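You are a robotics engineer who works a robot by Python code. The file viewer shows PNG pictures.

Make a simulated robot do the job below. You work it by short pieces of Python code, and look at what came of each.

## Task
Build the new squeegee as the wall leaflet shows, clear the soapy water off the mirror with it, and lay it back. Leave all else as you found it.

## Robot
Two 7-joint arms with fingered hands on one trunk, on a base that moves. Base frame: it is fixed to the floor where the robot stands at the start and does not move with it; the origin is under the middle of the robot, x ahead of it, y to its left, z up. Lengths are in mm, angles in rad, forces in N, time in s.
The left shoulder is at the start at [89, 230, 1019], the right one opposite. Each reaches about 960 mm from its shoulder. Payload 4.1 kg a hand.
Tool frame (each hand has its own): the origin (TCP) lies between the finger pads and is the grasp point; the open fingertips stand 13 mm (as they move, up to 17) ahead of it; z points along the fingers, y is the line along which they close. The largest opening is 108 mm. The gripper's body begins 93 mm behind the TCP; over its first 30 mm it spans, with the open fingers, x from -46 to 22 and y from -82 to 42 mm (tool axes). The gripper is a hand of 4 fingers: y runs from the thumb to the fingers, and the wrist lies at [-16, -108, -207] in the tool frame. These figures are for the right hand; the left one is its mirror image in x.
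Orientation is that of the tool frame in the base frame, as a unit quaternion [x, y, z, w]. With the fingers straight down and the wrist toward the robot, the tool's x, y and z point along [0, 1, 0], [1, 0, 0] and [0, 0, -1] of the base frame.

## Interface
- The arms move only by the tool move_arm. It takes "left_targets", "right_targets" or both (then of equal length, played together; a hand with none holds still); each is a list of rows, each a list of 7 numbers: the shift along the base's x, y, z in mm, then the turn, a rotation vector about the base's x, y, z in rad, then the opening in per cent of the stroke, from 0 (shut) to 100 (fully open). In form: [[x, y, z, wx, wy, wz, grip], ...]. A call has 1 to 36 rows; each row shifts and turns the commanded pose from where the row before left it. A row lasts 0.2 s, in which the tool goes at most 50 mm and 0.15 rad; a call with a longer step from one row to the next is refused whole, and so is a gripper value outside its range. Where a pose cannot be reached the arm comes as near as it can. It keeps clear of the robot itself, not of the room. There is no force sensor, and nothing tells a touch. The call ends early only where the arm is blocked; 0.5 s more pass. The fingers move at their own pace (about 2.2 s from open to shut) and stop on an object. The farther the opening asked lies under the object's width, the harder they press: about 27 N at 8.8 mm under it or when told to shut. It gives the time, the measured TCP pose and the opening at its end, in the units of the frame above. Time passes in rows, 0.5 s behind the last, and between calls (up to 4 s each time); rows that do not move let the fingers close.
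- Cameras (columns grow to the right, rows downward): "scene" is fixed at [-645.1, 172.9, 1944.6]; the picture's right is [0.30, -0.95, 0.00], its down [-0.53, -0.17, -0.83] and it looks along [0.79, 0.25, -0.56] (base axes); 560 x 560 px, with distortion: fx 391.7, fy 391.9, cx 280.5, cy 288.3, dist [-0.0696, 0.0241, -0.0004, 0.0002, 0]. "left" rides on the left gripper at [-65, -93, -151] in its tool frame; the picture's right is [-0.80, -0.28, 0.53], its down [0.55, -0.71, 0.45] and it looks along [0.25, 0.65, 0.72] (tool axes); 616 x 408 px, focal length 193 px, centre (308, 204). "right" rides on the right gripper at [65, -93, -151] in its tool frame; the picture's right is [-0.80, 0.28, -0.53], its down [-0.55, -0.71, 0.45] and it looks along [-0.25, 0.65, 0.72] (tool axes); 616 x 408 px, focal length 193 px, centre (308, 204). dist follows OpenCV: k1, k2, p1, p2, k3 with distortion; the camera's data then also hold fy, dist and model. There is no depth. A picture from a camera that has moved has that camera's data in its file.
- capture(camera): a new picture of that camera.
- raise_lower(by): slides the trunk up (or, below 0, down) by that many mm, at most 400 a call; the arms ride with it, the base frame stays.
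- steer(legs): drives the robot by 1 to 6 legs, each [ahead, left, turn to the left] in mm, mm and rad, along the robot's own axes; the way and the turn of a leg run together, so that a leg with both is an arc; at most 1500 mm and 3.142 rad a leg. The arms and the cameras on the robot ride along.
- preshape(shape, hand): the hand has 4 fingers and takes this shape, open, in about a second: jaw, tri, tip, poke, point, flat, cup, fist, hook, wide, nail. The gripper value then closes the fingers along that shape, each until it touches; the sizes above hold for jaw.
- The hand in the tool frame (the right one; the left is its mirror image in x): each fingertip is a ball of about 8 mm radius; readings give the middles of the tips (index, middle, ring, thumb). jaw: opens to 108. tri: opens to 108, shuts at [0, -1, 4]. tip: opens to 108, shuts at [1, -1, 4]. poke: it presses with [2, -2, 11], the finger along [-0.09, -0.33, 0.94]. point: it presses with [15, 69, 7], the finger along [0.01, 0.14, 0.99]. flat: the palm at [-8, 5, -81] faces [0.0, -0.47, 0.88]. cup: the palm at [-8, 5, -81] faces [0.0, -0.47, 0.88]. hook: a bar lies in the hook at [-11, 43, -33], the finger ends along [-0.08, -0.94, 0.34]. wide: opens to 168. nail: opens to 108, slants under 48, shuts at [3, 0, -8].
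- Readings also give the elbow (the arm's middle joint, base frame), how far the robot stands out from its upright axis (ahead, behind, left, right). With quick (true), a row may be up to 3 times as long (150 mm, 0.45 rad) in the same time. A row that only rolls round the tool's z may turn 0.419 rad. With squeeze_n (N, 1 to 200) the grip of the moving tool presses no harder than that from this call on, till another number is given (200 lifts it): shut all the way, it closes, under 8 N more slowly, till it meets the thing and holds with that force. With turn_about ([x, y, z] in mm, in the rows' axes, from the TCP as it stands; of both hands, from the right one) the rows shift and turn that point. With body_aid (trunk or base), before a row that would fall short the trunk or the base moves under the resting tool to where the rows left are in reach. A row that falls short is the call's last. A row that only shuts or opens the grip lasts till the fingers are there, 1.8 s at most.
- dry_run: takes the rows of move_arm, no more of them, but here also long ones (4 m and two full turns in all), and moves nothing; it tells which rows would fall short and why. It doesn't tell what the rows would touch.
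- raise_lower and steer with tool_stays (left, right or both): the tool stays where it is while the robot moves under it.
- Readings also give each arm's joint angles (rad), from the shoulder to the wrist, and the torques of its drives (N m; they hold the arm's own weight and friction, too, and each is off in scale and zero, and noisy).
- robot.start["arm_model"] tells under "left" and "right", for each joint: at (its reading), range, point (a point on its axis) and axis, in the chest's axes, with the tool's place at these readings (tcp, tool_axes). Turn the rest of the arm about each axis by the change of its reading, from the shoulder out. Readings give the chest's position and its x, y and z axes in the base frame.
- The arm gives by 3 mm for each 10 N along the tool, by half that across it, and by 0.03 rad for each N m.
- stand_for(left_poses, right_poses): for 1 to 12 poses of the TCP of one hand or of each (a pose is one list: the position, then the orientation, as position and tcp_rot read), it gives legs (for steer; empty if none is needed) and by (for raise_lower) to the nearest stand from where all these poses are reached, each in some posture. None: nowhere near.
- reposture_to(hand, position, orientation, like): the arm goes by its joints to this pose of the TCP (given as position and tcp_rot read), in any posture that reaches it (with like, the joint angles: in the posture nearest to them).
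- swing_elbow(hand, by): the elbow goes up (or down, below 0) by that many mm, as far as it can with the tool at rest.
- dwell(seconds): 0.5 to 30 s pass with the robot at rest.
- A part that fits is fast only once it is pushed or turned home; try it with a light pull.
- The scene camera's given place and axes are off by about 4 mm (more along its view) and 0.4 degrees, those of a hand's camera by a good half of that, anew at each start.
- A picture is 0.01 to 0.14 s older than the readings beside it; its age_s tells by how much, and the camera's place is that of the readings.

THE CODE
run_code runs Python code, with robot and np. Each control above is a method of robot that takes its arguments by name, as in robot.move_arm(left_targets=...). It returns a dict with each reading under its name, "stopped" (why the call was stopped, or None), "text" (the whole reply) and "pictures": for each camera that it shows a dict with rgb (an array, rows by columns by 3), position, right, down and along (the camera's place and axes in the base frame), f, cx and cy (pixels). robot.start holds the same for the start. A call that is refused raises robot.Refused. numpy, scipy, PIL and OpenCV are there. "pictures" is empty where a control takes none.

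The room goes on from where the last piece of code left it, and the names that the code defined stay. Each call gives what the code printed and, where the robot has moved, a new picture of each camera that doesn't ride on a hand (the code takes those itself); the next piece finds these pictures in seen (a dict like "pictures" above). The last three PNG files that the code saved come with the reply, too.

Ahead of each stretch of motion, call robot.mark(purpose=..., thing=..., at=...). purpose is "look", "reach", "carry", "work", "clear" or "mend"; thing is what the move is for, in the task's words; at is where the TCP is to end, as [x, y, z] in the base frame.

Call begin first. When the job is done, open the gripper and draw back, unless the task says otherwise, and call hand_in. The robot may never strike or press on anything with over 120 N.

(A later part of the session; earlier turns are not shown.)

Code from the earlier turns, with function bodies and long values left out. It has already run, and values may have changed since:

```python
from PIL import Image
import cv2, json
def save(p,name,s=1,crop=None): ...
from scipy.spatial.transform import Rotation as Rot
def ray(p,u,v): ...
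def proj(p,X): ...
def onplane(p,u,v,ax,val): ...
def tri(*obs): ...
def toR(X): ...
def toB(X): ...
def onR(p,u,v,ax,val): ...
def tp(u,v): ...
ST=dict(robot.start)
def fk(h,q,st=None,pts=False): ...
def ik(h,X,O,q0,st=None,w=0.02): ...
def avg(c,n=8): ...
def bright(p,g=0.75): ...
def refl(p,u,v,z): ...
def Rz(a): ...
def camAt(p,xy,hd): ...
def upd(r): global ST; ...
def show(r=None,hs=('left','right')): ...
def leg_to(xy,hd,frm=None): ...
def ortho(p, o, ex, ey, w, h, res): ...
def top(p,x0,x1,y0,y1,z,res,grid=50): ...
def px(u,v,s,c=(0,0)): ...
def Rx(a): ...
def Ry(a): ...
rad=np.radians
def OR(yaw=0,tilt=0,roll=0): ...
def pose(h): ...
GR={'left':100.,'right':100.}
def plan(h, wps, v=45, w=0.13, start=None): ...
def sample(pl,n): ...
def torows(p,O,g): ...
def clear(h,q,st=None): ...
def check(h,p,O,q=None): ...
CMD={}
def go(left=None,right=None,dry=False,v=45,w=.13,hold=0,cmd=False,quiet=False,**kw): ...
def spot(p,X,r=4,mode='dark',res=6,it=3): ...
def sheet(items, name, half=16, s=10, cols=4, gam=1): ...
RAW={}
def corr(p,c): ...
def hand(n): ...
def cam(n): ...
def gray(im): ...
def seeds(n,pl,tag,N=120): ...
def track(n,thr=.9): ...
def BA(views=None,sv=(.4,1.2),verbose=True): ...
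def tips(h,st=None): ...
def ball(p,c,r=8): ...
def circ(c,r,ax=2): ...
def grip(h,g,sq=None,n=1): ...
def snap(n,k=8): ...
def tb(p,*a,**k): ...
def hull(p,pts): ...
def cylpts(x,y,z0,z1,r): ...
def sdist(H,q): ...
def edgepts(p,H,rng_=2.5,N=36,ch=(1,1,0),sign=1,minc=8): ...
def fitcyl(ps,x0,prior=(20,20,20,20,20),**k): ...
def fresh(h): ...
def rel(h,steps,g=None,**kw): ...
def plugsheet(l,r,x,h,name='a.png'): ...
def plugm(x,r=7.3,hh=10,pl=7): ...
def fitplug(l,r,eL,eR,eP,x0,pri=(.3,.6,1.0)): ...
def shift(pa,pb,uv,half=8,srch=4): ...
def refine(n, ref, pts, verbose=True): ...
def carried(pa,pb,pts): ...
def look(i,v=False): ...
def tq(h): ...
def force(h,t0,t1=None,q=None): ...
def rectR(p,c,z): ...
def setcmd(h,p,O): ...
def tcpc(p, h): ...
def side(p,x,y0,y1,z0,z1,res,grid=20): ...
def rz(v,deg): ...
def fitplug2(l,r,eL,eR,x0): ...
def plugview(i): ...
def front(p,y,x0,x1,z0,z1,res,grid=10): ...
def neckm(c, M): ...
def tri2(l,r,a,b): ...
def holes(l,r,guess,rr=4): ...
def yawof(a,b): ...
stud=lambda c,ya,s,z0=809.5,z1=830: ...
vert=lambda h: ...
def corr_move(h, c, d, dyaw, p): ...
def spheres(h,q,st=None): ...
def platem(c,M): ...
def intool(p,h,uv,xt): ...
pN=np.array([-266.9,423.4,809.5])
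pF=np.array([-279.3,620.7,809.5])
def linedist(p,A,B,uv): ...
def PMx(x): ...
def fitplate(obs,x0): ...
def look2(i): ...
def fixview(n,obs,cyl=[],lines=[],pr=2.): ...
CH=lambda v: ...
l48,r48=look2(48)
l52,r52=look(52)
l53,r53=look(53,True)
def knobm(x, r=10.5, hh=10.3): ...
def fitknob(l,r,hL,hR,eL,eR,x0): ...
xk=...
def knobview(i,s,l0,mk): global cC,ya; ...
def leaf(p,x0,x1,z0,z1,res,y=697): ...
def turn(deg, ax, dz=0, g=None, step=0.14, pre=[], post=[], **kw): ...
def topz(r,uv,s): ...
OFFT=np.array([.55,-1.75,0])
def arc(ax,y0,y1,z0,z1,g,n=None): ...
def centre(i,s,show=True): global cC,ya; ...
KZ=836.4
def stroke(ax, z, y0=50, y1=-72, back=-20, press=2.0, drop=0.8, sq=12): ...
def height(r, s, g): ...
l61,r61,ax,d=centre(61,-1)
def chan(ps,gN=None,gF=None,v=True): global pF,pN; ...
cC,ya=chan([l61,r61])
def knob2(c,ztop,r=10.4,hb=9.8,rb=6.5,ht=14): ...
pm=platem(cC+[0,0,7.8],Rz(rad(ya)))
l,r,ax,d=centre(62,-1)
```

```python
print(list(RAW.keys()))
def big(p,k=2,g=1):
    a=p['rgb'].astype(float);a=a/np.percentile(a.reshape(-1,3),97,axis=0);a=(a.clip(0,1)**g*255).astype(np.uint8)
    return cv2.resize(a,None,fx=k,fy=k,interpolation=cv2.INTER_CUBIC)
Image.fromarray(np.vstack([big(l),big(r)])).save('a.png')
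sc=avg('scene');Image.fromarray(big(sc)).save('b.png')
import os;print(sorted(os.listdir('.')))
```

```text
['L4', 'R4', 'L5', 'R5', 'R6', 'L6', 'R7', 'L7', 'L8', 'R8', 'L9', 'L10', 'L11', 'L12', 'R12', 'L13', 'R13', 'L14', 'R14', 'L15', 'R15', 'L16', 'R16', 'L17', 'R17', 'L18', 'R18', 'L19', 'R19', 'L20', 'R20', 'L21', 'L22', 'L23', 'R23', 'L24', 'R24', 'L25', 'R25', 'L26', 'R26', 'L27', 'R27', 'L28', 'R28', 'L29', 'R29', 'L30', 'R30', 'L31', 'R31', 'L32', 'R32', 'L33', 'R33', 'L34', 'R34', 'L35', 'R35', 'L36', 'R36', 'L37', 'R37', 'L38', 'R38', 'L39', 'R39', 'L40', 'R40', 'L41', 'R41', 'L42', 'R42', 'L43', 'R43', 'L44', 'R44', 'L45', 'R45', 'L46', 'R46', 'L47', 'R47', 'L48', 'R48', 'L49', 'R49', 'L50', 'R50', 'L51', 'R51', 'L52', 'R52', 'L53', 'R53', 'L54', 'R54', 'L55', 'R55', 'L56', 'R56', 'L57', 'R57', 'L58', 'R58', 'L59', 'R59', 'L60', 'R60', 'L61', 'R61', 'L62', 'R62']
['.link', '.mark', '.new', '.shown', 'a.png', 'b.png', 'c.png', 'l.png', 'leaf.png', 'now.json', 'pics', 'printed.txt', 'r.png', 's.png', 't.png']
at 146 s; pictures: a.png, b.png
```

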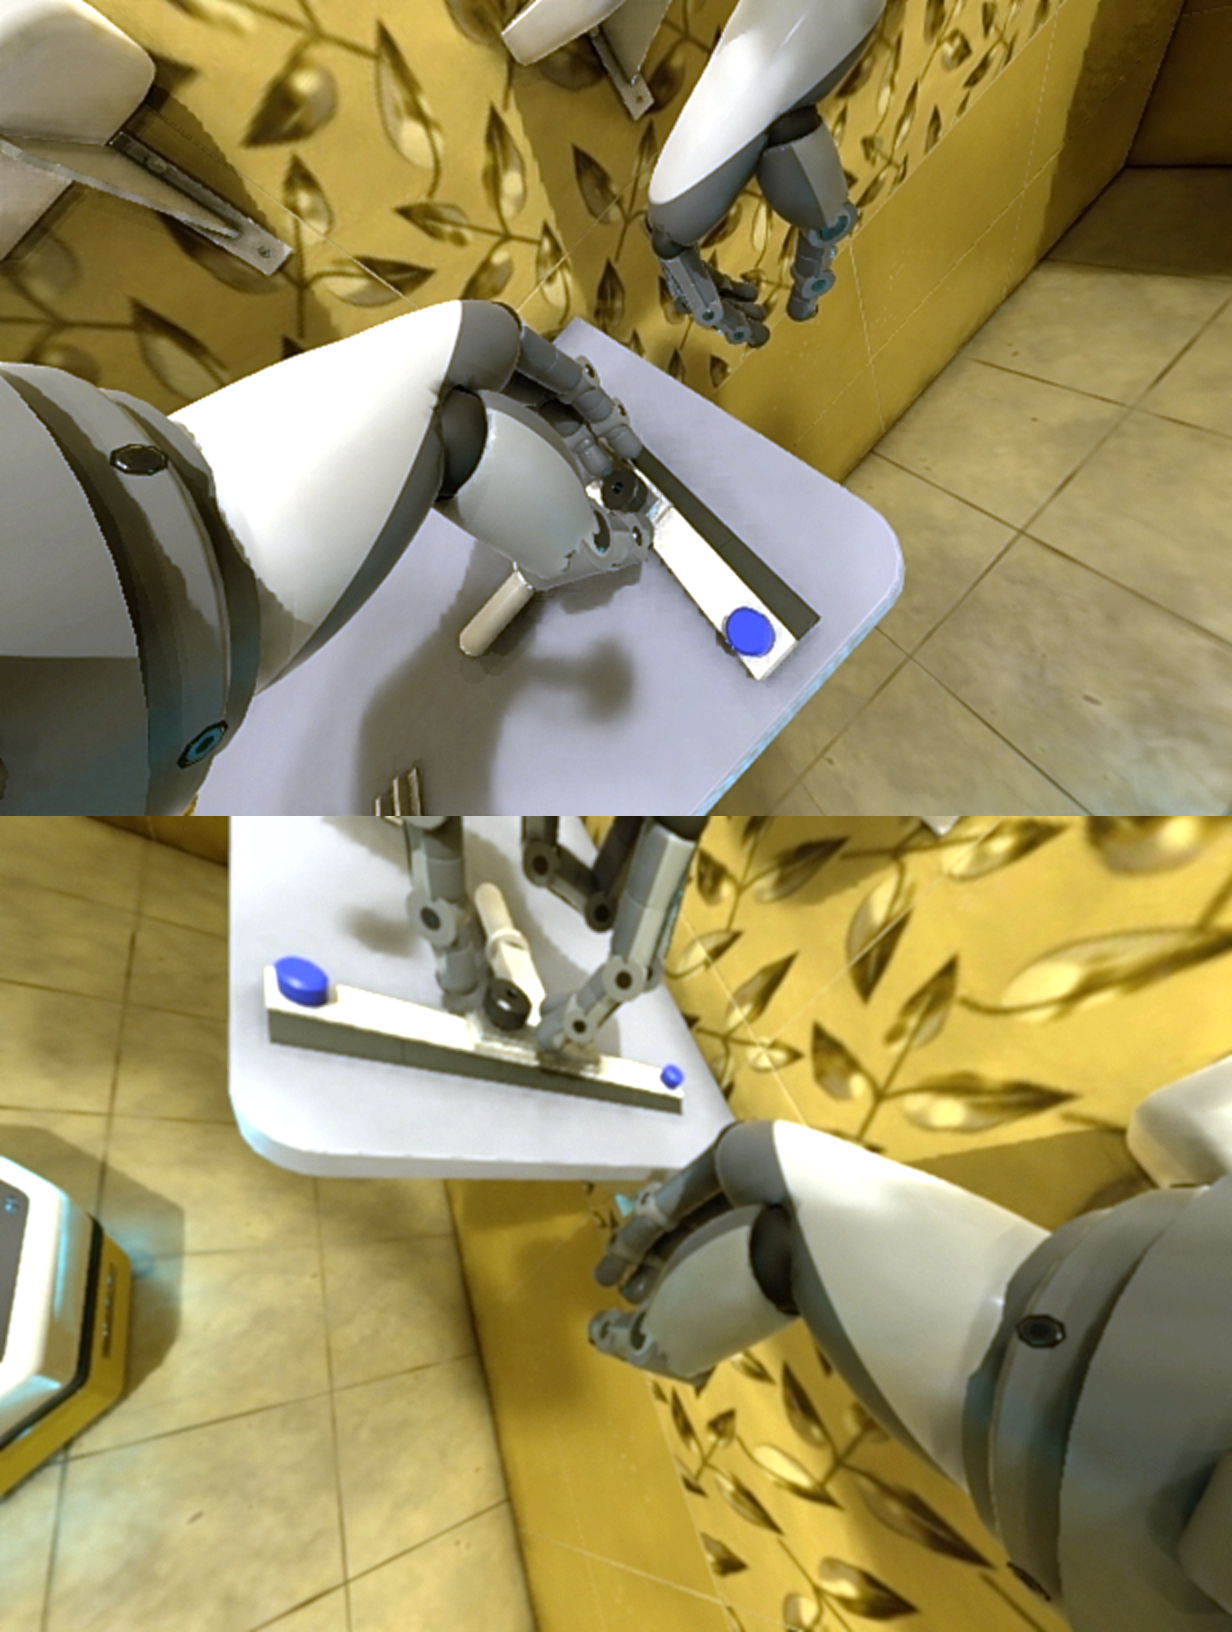

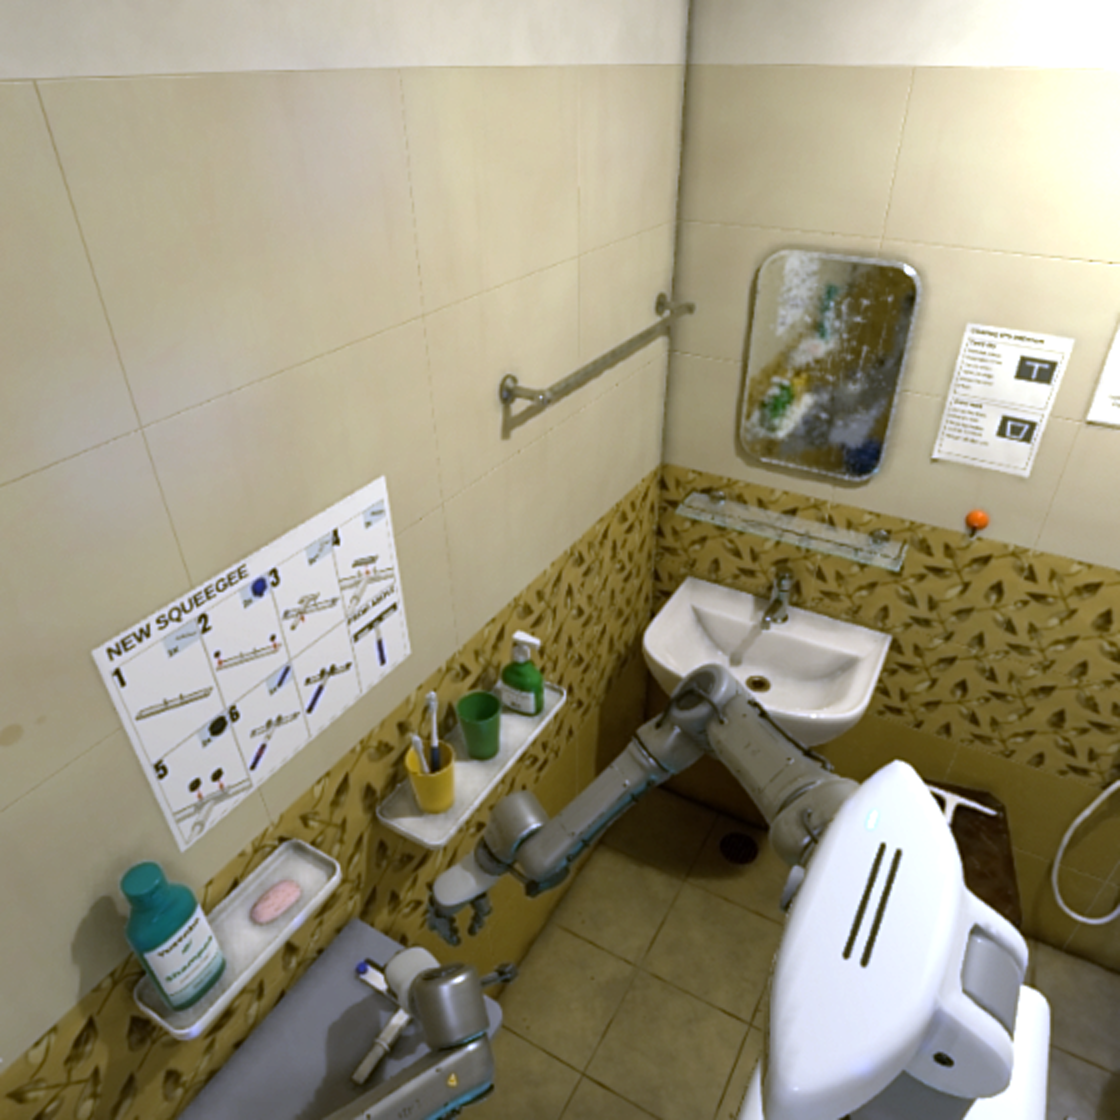

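View leaf.png

```text
The path leaf.png is not an absolute path, it should start with `/`. Maybe you meant /leaf.png?
```

View /workdir/runs/start0/leaf.png

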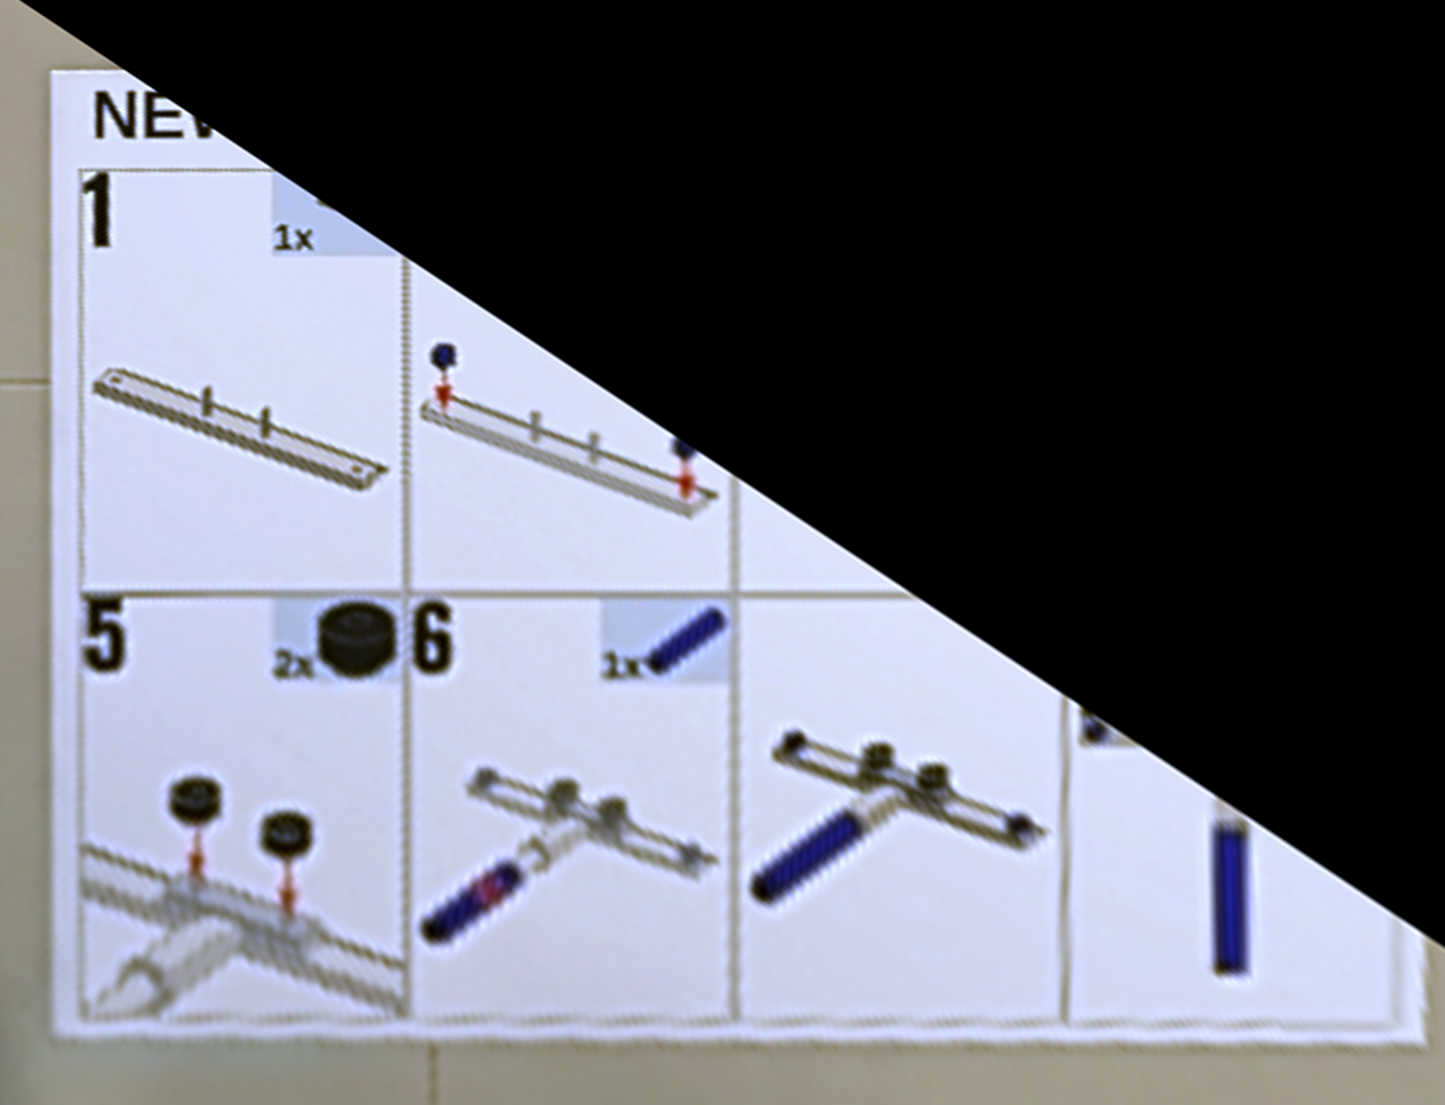

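```python
def hole(l,r,z=835.5,s=-1):
    X=CH([0,24*s,z-809.5]);a=spot(l,X,3.2)[0];b=spot(r,X,3.2)[0];return tri2(l,r,a,b),a,b
print(hole(l,r),tri2(l,r,(308.3,243),(255.2,88.2)))
ax=np.array([-274.8,494.6,809.5])
robot.mark(purpose='work',thing='thumb nut',at=list(toB([ax[0],ax[1],835.5])))
go(left=arc(ax+[-.5,0,0],-20,50,836,835.5,25),cmd=True,w=.145,hold=1)
l,r,ax,d=centre(63,-1);print(hole(l,r))
```

```text
((array([-274. ,  494.1,  836.3]), 0.14), array([308.5, 243.2]), array([254.9,  88.9])) (array([-273.9,  494. ,  837. ]), 0.05)
left at [-271.2  492.5  834.6] err [ 2.4 -1.4 -0.9] rot err deg [-0.  -0.2 -0.1] gap 27.4 q [1.201, -0.126, -1.672, 1.122, 0.796, -1.744, 2.499] clear (52, 'fing', 'table')
["left joints allow a turn about the tool's z of: [3.316, -0.349]"]
 channel [-274.4  518.5  809.5] yaw -1.09 len 197.7
tcp [-273.5  494.1  834.3] yaw 49.8 off [ 0.3 -0.3]
((array([-268.3,  495.1,  841.3]), 1.94), array([308.9, 241.2]), array([260.9,  90.9]))
at 149 s; pictures: scene, a.png
```

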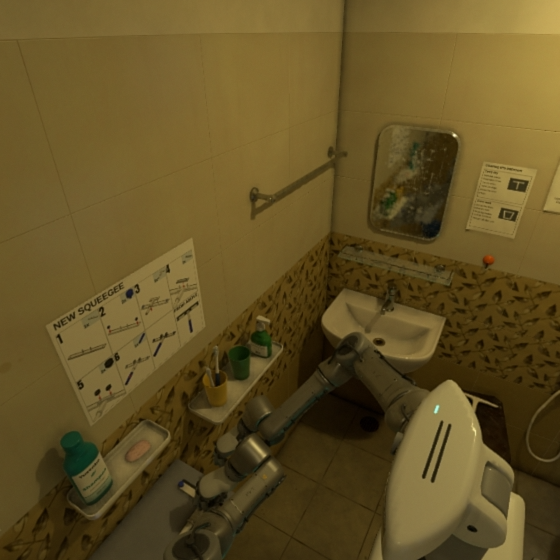

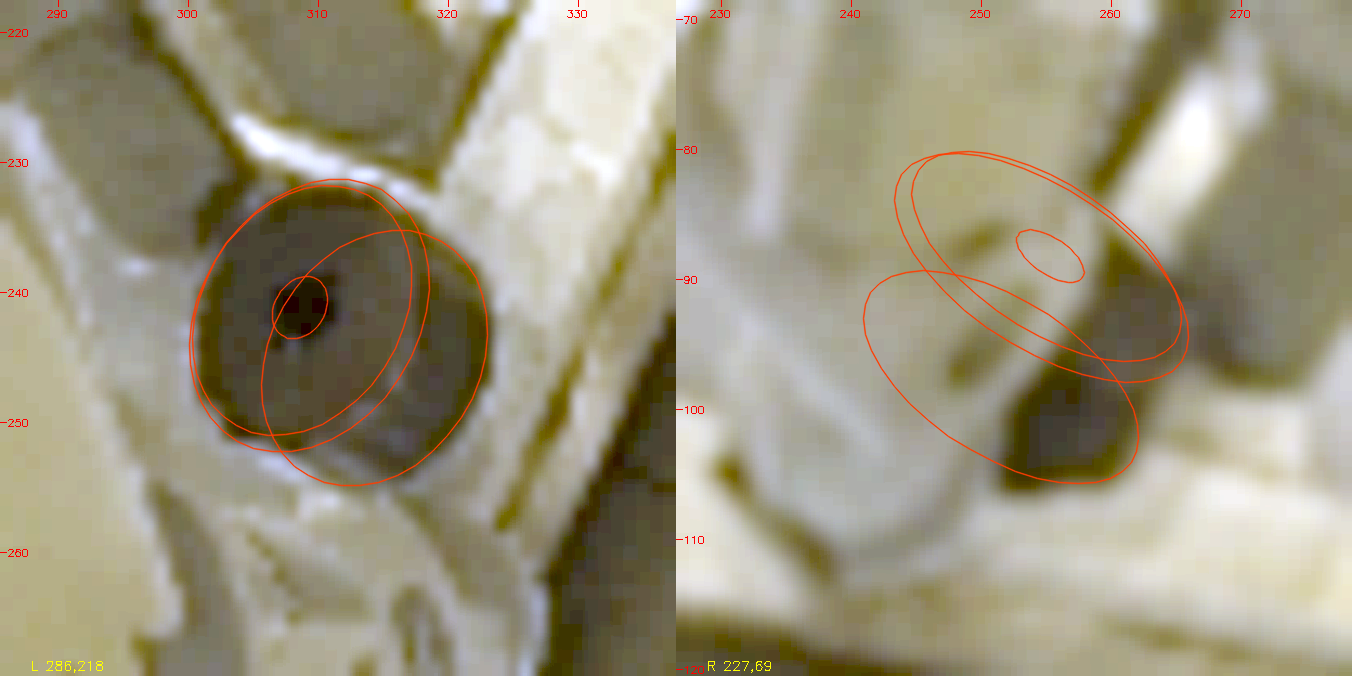

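```python
axc=np.array([-275.3,494.6,809.5])
stroke(axc,835.5)
l,r,ax,d=centre(64,-1);print(hole(l,r))
print([shift(cam('R62'),cam('R64'),uv,h) for uv,h in(((254,94),9),((150,82),12),((336,130),8))])
```

```text
left gap 14.0 at [-271.   492.5  834.4] tips [[-10.6, 13.1, 4.1], [8.5, 12.3, 3.8], [26.8, -6.6, -71.8], [-0.2, -16.8, 3.2]]
["left joints allow a turn about the tool's z of: [1.222, -2.793]"]
end of stroke [-276.3  492.7  831.4] [[-10.6, 13.1, 4.1], [9.7, 13.8, 3.3], [27.2, -4.3, -71.1], [0.1, -15.9, 1.7]] [1.384, 0.326, -2.089, 1.377, 0.124, -0.093, 1.496]
left at [-277.6  492.8  832.9] gap 17.1 tips [[-9.9, 15.0, 3.4], [10.1, 14.7, 4.1], [27.2, -4.3, -71.1], [0.6, -18.9, 3.2]]
["left joints allow a turn about the tool's z of: [2.269, -1.745]"]
 channel [-276.6  516.3  809.5] yaw 0.13 len 198.7
tcp [-275.1  491.2  833. ] yaw -20.0 off [-1.5 -0.7]
((array([-276.4,  492. ,  835.3]), 0.07), array([307.9, 242.3]), array([251.7,  87.4]))
[(array([-3.5, -1.9]), 0.981), (array([-4., -1.]), 0.982), (array([-2.2, -2.1]), 0.996)]
at 157 s; pictures: scene, a.png
```

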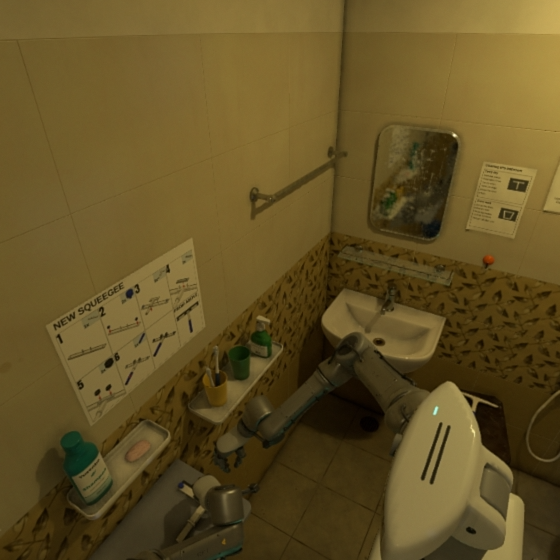

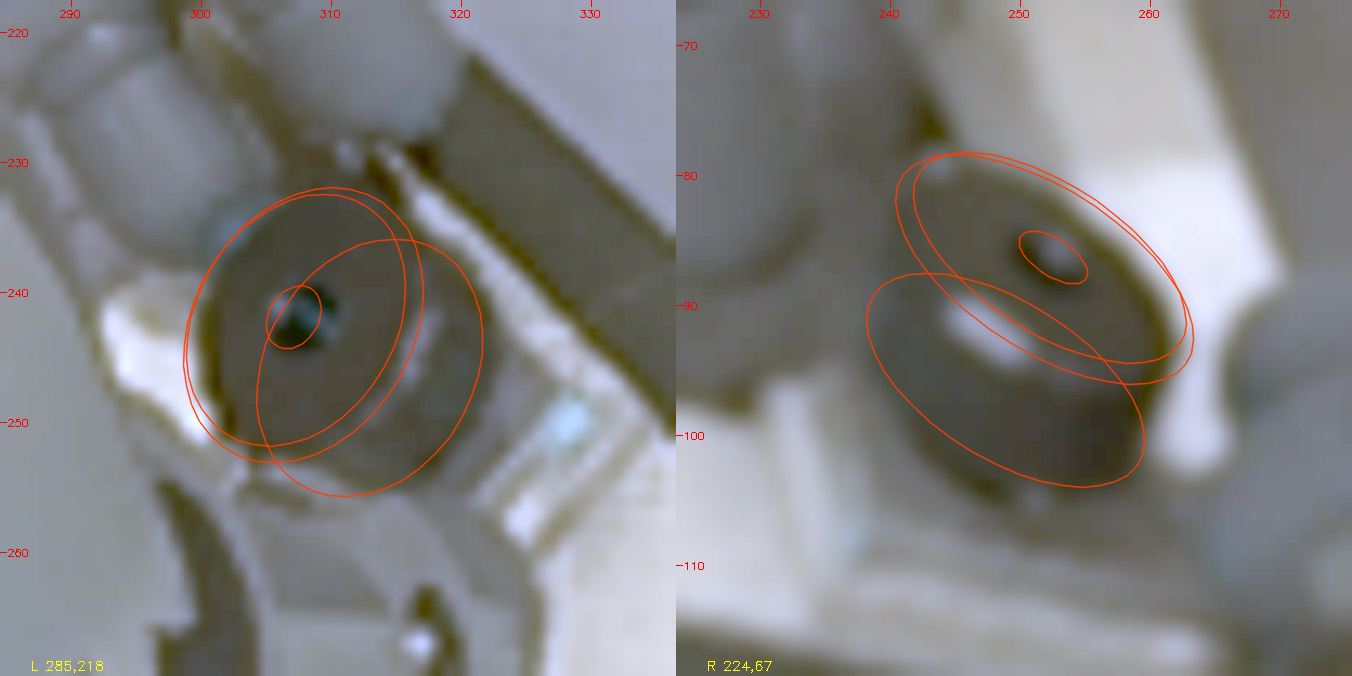

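```python
def arc2(a0,a1,y0,y1,z0,z1,g):
    n=int(np.ceil(abs(y1-y0)/12));t=np.linspace(0,1,n+1)[1:]
    return [(np.r_[(a0+(a1-a0)*k+rz(OFFT,y0+(y1-y0)*k))[:2],z0+(z1-z0)*k],OR(y0+(y1-y0)*k,4),g) for k in t]
def cax():
    p,O=CMD['left'];y=np.degrees(np.arctan2(-O[0,1],O[1,1]));return p-rz(OFFT,y),y
def wind(ax,z,y1=50,g=25):
    a,y=cax();go(left=arc2(a,np.r_[ax[:2],0],y,y1,CMD['left'][0][2],z,g),cmd=True,w=.145,quiet=True,hold=1 if y1!=50 else 0)
def turn(comp=(0,0),y1=-72,press=2.,drop=.8,sq=12,g=25):
    a,y=cax();z=CMD['left'][0][2]
    grip('left',0,sq);t0=tq('left')
    go(left=[(CMD['left'][0]+[0,0,-press],None,0,press)]+arc2(a,a+[*comp,0],y,y1,z-press,z-press-drop,0),cmd=True,w=.145,quiet=True)
    print('end',pose('left')[0],'rot err',np.degrees(Rot.from_matrix(pose('left')[1]@CMD['left'][1].T).as_rotvec()),'tq',tq('left')[4:])
    rel('left',[[0,0,press+drop]],g);CMD['left']=(CMD['left'][0]+[0,0,press+drop],CMD['left'][1])
def hgt(l,s,z=835):
    X=CH([0,24*s,z-809.5]);a=spot(l,X,3.2)[0];zs=np.arange(825,842,.05);P=np.array([CH([0,24*s,q-809.5]) for q in zs]);e=np.linalg.norm(proj(l,toB(P))-a,axis=1);return round(zs[e.argmin()],2),round(e.min(),2)
print(hgt(l,-1))
robot.mark(purpose='work',thing='thumb nut',at=list(toB([ax[0],ax[1],835])))
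wind(ax+[-.5,0,0],835.5)
l,r,ax,d=centre(65,-1,False);print(hgt(l,-1))
if np.abs(d).max()<1.6:
    turn((1.,4.));wind(ax+[-1.3,1.8,0],835.3)
    l,r,ax,d=centre(66,-1);print(hgt(l,-1))
```

```text
(np.float64(835.0), np.float64(0.05))
["left joints allow a turn about the tool's z of: [3.316, -0.349]"]
 channel [-276.2  516.1  809.5] yaw -0.25 len 197.8
tcp [-275.6  491.6  833.2] yaw 49.9 off [ 1.  -0.3]
(np.float64(835.75), np.float64(0.02))
left gap 16.7 at [-275.5  490.5  833.5] tips [[-10.5, 14.7, 4.3], [10.3, 12.8, 4.0], [26.9, -7.0, -61.7], [-0.4, -15.6, 1.6]]
["left joints allow a turn about the tool's z of: [1.222, -2.793]"]
end [-277.   493.3  832.8] rot err [ 0.3  0.  -0. ] tq [-0.1  0.1 -0.1]
left at [-278.   495.6  832.8] gap 17.8 tips [[-10.2, 17.3, 4.4], [9.0, 13.8, 4.2], [27.2, -4.9, -70.8], [-0.1, -16.6, 2.5]]
["left joints allow a turn about the tool's z of: [3.316, -0.349]"]
 channel [-275.4  514.7  809.5] yaw -1.24 len 197.8
tcp [-276.4  493.2  833.2] yaw 49.9 off [ 2.1 -3.2]
(np.float64(835.5), np.float64(0.11))
at 169 s; pictures: scene, a.png
```

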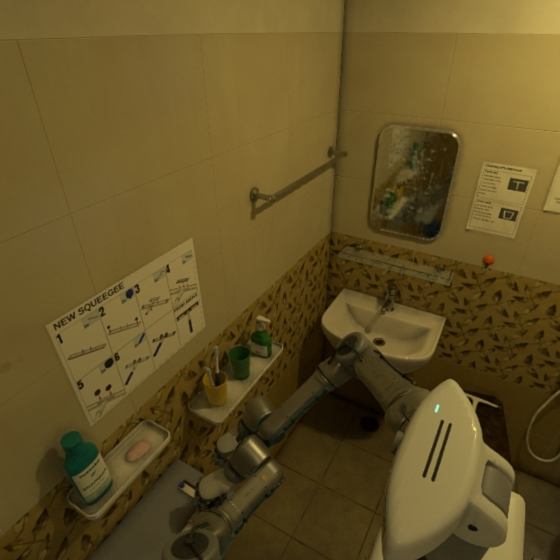

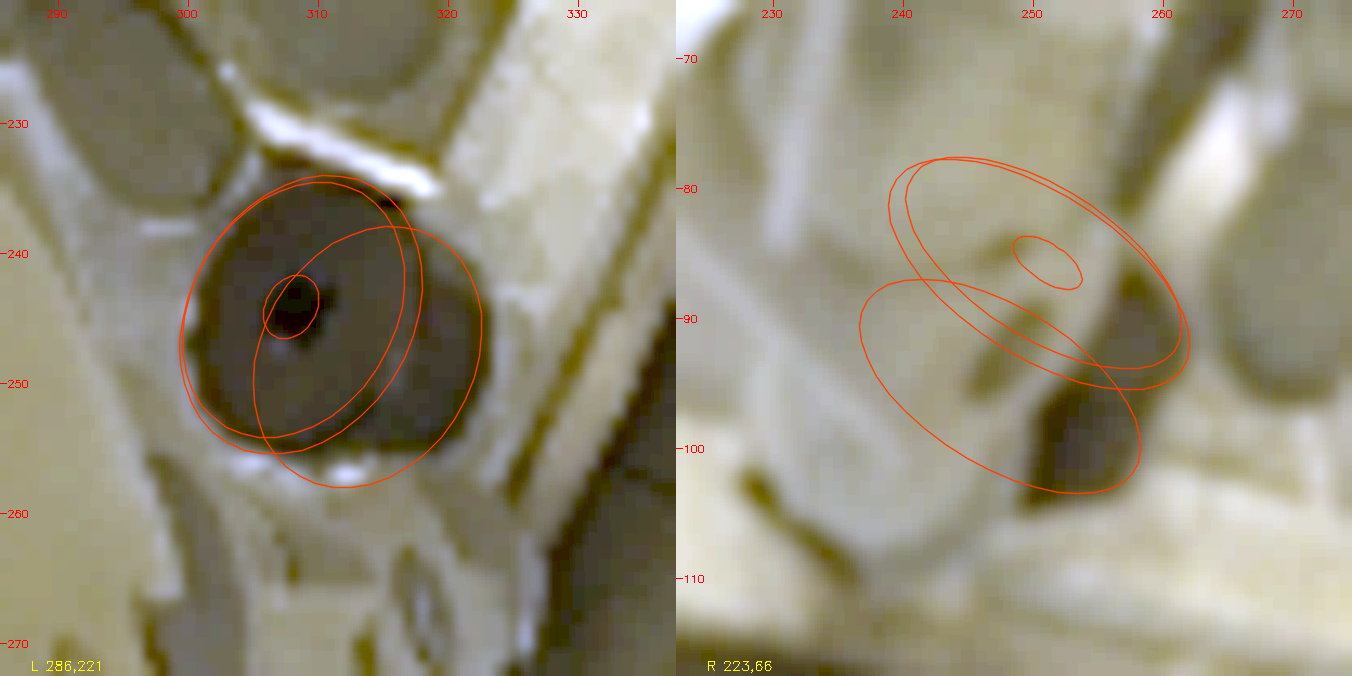

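```python
for i in(63,65,66):
    l_,r_=cam(f'L{i}'),cam(f'R{i}');cC,ya=chan([l_,r_],v=False);print(i,hgt(l_,-1))
def cyc(fix=(0,0,0),comp=(0,0),y1=-72,y2=50,press=1.5,drop=.5,sq=12,g=31,gw=26,dz=0,back=(0,0)):
    # one whole stroke in one call: centre, shut, turn clockwise, open, wind back
    p,O=CMD['left'];a,y=cax();z=p[2];rows=[]
    def add(W):
        nonlocal p,O
        for q,Q,gg in W:
            rows.append([*map(float,toB(q-p)),*map(float,toB(Rot.from_matrix(Q@O.T).as_rotvec())),float(gg)]);p,O=q,Q
    def A(a0,a1,y0,y1,z0,z1,g0,g1):
        n=int(np.ceil(abs(y1-y0)/8.5));t=np.linspace(0,1,n+1)[1:]
        return [(np.r_[(a0+(a1-a0)*k+rz(OFFT,y0+(y1-y0)*k))[:2],z0+(z1-z0)*k],OR(y0+(y1-y0)*k,4),g0+(g1-g0)*k**4) for k in t]
    fix=np.array(fix,float)
    if np.abs(fix).max()>.01: add([(p+fix,O,GR['left'])]);a=a+fix;z+=fix[2]
    add([(p,O,0)]);add([(p+[0,0,-press],O,0)])
    b=a+[*comp,0]
    add(A(a,b,y,y1,z-press,z-press-drop,0,0));add([(p+[0,0,press+drop+dz],O,0)]);add([(p,O,g)])
    if y2 is not None: add(A(b,b+[*back,0],y1,y2,z+dz,z+dz,g,gw))
    r=upd(robot.move_arm(left_targets=rows,squeeze_n=sq));GR['left']=rows[-1][6];CMD['left']=(p,O)
    print(len(rows),'rows; at',pose('left')[0],'gap',ST['left_finger_gap'],r['stopped'])
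robot.mark(purpose='work',thing='thumb nut',at=list(toB([ax[0],ax[1],835])))
cyc(fix=(1.8,-2.8,0),comp=(0,2),back=(0,-.5))
l,r,ax,d=centre(67,-1);print(hgt(l,-1))
```

```text
63 (np.float64(835.9), np.float64(0.13))
65 (np.float64(835.75), np.float64(0.02))
66 (np.float64(835.5), np.float64(0.11))
35 rows; at [-274.   491.3  834.2] gap 27.8 None
 channel [-271.5  514.7  809.5] yaw -13.03 len 197.8
tcp [-275.   491.8  833. ] yaw 50.3 off [-0.2 -1.2]
(np.float64(835.65), np.float64(0.29))
at 178 s; pictures: scene, a.png
```

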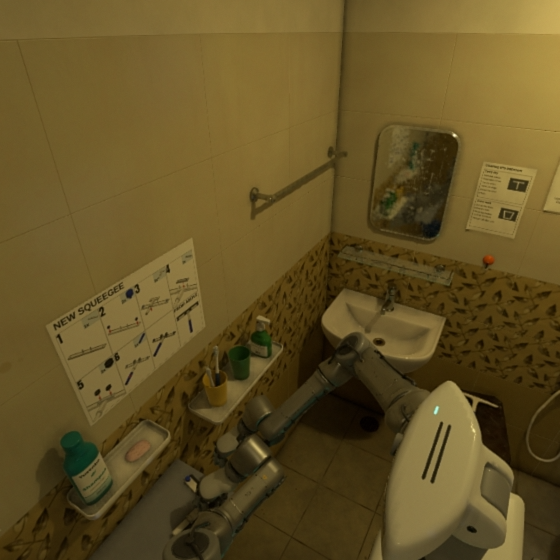

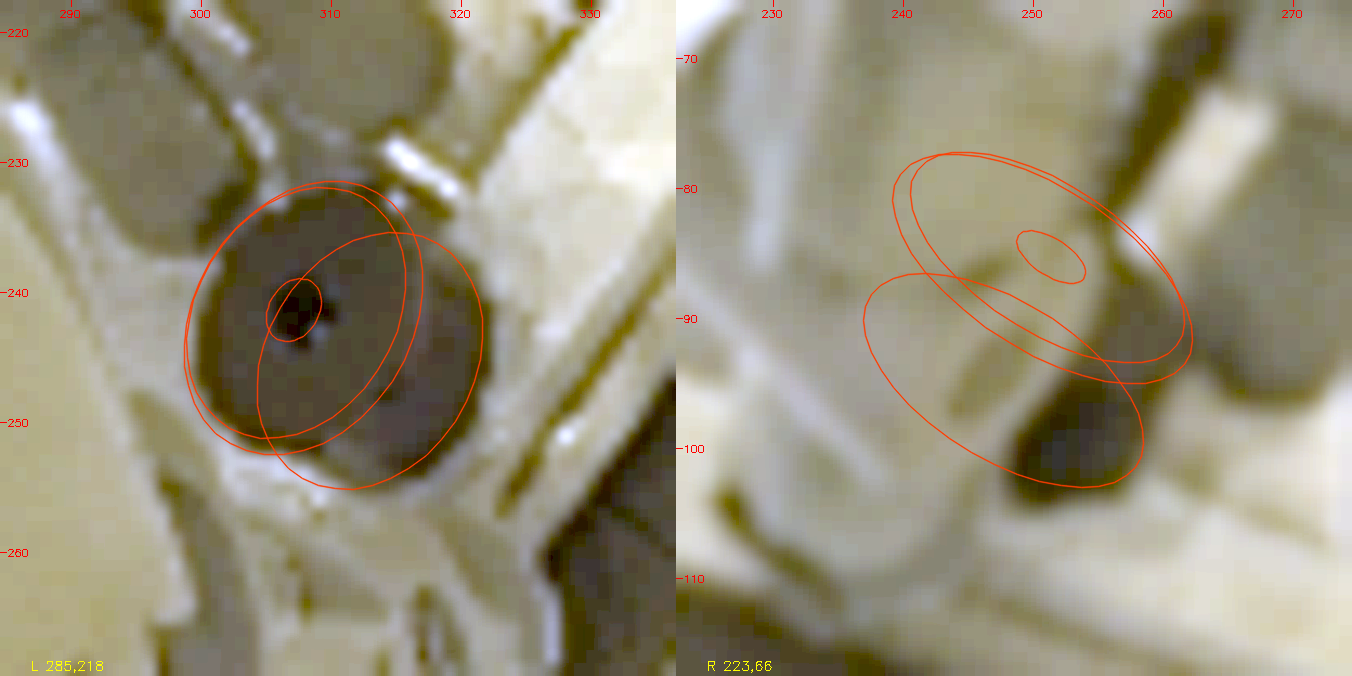

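```python
it=[]
for i,zt in((62,836.0),(64,835.2)):
    l_,r_=cam(f'L{i}'),cam(f'R{i}');c_,y_=None,None
    pN=np.array([-276,418,809.5]);pF=np.array([-275,616,809.5])
    cC,ya=chan([l_,r_],v=True);a=CH([0,-24,0]);hx=hole(l_,r_)[0][0];print(hx)
    ov=[circ([hx[0],hx[1],zt],9.5),circ([hx[0],hx[1],zt-9.8],10.4),circ([hx[0],hx[1],817.3],6.5)]+platem(CH([0,0,7.8]),Rz(rad(ya)))[:1]
    it+=[(f'R{i}',r_,[hx[0],hx[1],822],[]),(f'R{i}',r_,[hx[0],hx[1],822],ov)]
sheet(it,'a.png',half=24,s=14,gam=.55,cols=2)
pN=np.array([-294,418,809.5]);pF=np.array([-249,611,809.5]);cC,ya=chan([l,r])
```

```text
channel [-274.8  518.8  809.5] yaw -0.71 len 198.6
[-274.   494.1  836.3]
 channel [-276.6  516.3  809.5] yaw 0.13 len 198.7
[-276.4  492.   835.3]
 channel [-271.5  514.7  809.5] yaw -13.02 len 197.8
at 178 s; pictures: a.png
```

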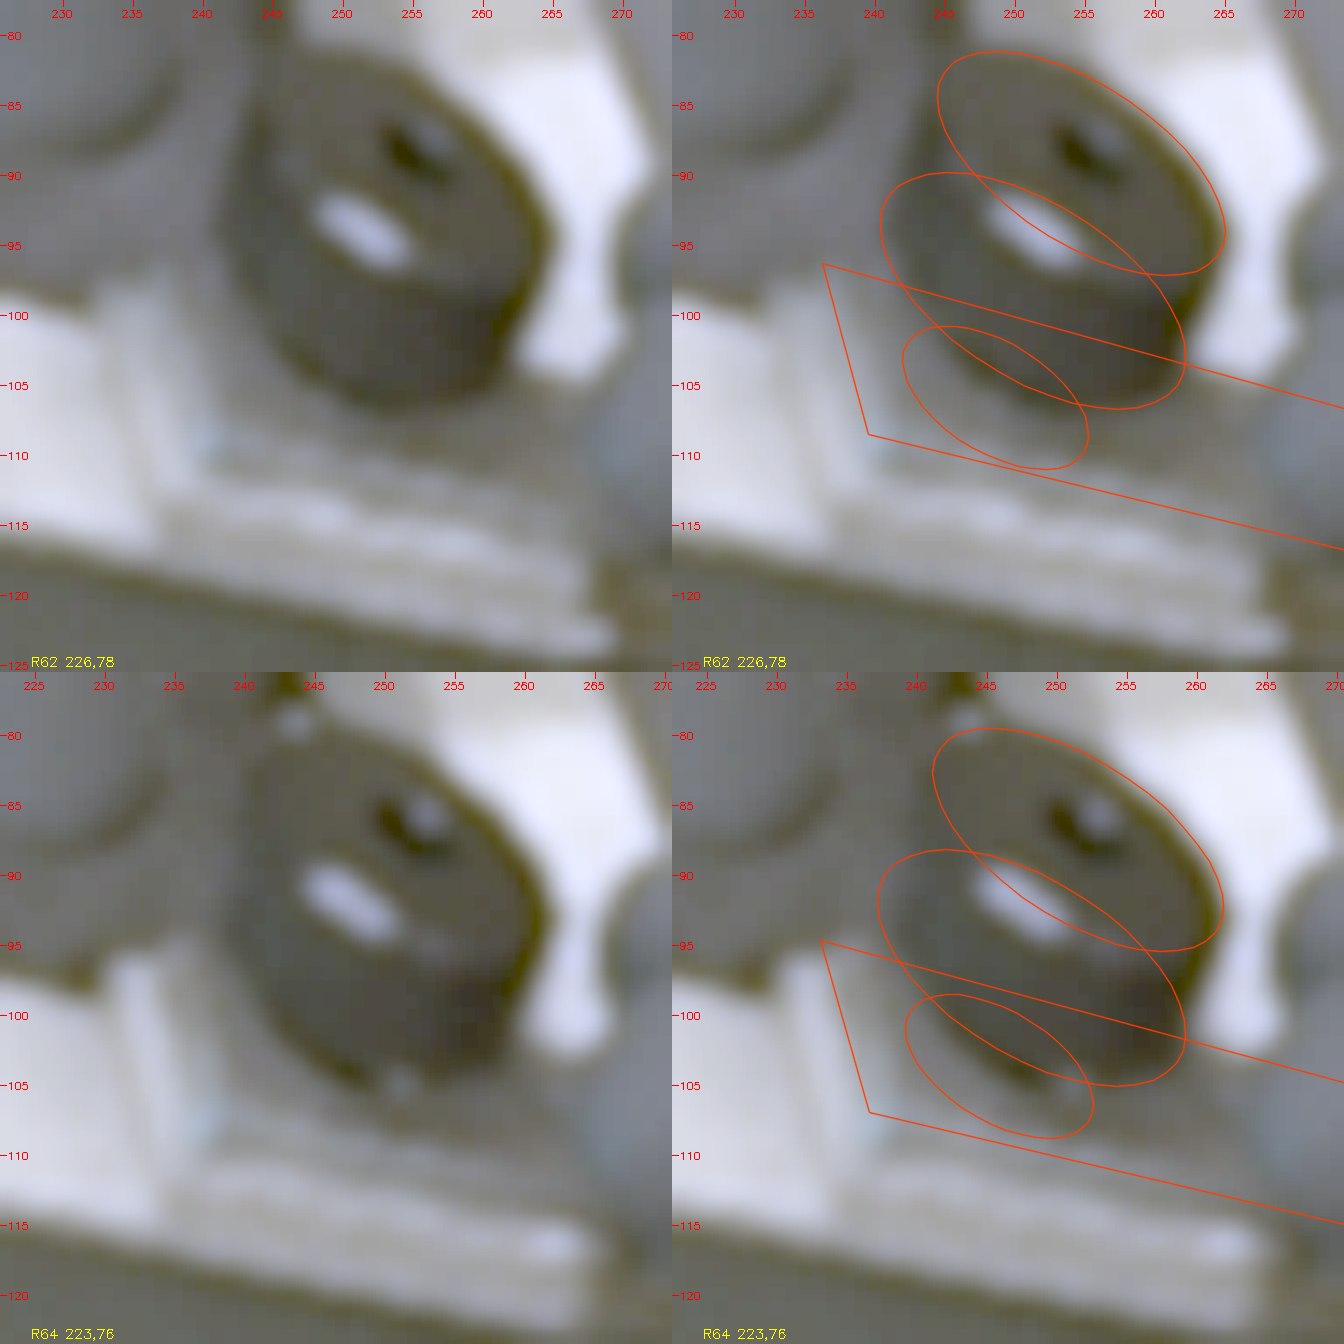

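```python
keep=(cC.copy(),ya,pN.copy(),pF.copy())
POS={}
for i in range(56,68):
    try:
        l_,r_=cam(f'L{i}'),cam(f'R{i}')
        if i<67: pN=np.array([-276,420,809.5]);pF=np.array([-275,616,809.5])
        else: pN,pF=keep[2].copy(),keep[3].copy()
        c_,y_=chan([l_,r_],v=False);c_,y_=chan([l_,r_],v=False);POS[i]=(c_,y_);p_,O_=tcpc(l_,'left')
        print(i,c_,round(y_,2),'hand',p_,round(np.degrees(np.arctan2(-O_[0,1],O_[1,1]))),'rcam',toR(r_['position']))
    except Exception as e: print(i,e)
cC,ya,pN,pF=keep
# vertical cut through the stud line, seen by the right camera
T=[]
for i in POS:
    c_,y_=POS[i];r_=cam(f'R{i}');o=c_+rz([0,-52,0],y_)+[0,0,45]
    im=ortho(r_,o,rz([0,1,0],y_),[0,0,-1],56,62,6).astype(float)/[1,.85,.45];im=np.ascontiguousarray(((im/200).clip(0,1)**.55*255).astype(np.uint8))
    for z in range(800,851,5): y=int((854.5-z)*6);cv2.line(im,(0,y),(8 if z%10 else 336,y),(255,0,0),1)
    cv2.putText(im,str(i),(10,20),0,.6,(255,255,0),2);T.append(im)
Image.fromarray(np.vstack([np.hstack(T[k:k+4]) for k in(0,4,8)])).save('a.png')
```

```text
56 [-272.9  521.9  809.5] 2.82 hand [-274.2  497.8  832.7] -78 rcam [-110.7  416.7  942. ]
57 [-273.3  521.7  809.5] 2.35 hand [-272.4  495.7  834.9] -20 rcam [-110.3  417.2  941.5]
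58 [-273.6  521.9  809.5] 2.56 hand [-271.7  498.6  834.6] 50 rcam [-109.8  417.4  941.2]
59 [-274.9  520.2  809.5] 2.89 hand [-270.3  497.1  830.4] 50 rcam [-110.6  416.5  941.7]
60 [-276.3  519.2  809.5] 2.31 hand [-272.8  495.4  836. ] 50 rcam [-110.3  417.3  941.7]
61 [-274.7  518.8  809.5] -0.72 hand [-272.3  493.5  835.4] -20 rcam [-110.4  417.3  941.5]
62 [-274.8  518.8  809.5] -0.69 hand [-272.4  493.5  835.4] -20 rcam [-110.4  417.3  941.5]
63 [-274.4  518.5  809.5] -1.09 hand [-273.5  494.1  834.3] 50 rcam [-110.4  417.3  941.5]
64 [-276.6  516.3  809.5] 0.13 hand [-275.1  491.2  833. ] -20 rcam [-110.4  417.4  941.6]
65 [-276.2  516.1  809.5] -0.25 hand [-275.6  491.6  833.2] 50 rcam [-109.9  417.3  941.4]
66 [-275.4  514.7  809.5] -1.24 hand [-276.4  493.2  833.2] 50 rcam [-110.   417.2  941.3]
67 [-271.5  514.7  809.5] -13.02 hand [-275.   491.8  833. ] 50 rcam [-110.   417.3  941.5]
at 178 s; pictures: a.png
```

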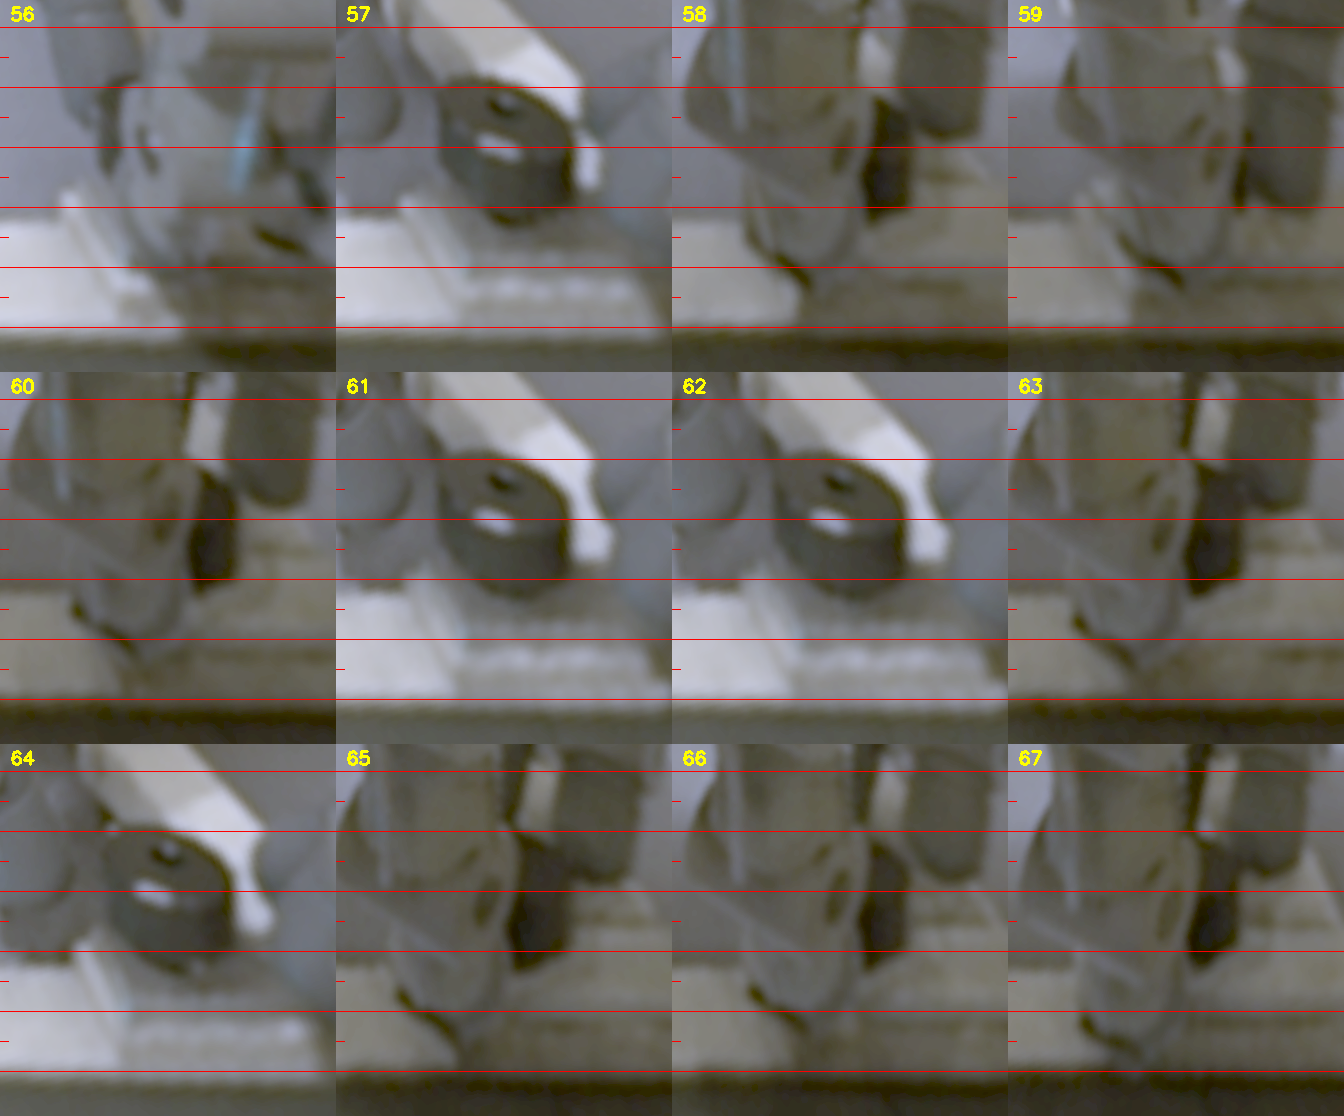

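```python
import types
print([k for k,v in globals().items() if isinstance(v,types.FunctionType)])
import linecache
ks=[k for k in linecache.cache if 'piece' in k.lower() or k.startswith('<')]
print(ks[:5],len(ks))
```

```text
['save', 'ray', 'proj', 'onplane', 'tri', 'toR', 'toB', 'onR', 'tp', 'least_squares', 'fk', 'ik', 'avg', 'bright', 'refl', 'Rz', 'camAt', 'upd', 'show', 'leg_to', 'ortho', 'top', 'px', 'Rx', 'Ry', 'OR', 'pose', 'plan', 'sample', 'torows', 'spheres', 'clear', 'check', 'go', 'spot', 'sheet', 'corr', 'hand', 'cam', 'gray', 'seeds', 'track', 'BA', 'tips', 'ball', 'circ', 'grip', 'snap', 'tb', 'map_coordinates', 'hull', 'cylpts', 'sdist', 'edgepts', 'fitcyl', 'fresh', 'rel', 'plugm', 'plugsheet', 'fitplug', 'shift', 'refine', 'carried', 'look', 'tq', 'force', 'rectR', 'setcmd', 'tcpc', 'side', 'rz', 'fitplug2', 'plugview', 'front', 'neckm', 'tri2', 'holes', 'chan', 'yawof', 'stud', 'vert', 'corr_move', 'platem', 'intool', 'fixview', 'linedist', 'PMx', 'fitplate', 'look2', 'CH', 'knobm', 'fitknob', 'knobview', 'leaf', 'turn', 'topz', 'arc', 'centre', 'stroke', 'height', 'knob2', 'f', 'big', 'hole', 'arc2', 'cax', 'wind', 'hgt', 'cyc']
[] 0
at 178 s; pictures: none, as the robot has not moved
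```

```python
print(ST['left_fingertips'],cC,ya)
ax=CH([0,-24,0]);O=OR(20,4);TH=np.array([1.5,-26.5,3.])
tgt=np.array([ax[0],ax[1],847.5])-O@TH
robot.mark(purpose='work',thing='thumb nut',at=list(toB(tgt-[0,0,16])))
p0=CMD['left'][0]
go(left=[(p0+[0,0,16],OR(43,4),32,16),(tgt+[0,0,1],OR(28,4),35,16),(tgt,O,35)],cmd=True,hold=1)
l,r=look(68);cC,ya=chan([l,r]);ax=CH([0,-24,0]);p,Oc=tcpc(l,'left');tb_=p+Oc@np.array(ST['left_fingertips'][3]);print('thumb',tb_,'ax',ax,hole(l,r))
km=knobm(np.r_[ax[:2],835.6,0,0],10.5,10)
sheet([('L',l,CH([0,-24,26]),km[:4]+[tb_]),('R',r,CH([0,-24,26]),km[:4]+[tb_])],'a.png',half=34,s=10,gam=.6,cols=2)
```

```text
[[-9.1, 21.8, 2.9], [8.9, 21.1, 4.7], [27.5, -7.3, -60.3], [0.9, -23.2, 3.2]] [-271.5  514.7  809.5] -13.024170544954229
left at [-285.5  515.4  849.7] err [-1.  -1.1 -2.6] rot err deg [-0.1  0.5 -0.1] gap 36.3 q [1.299, 0.084, -1.813, 1.426, 0.663, -1.477, 2.253] clear (67, 'fing', 'table')
["left joints allow a turn about the tool's z of: [2.793, -1.047]"]
 channel [-271.4  514.7  809.5] yaw -13.05 len 197.7
thumb [-277.3  490.6  844.8] ax [-276.8  491.3  809.5] ((array([-270.9,  489.2,  839.3]), 0.13), array([329.6, 273. ]), array([251.9,  86.8]))
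at 179 s; pictures: scene, a.png
```

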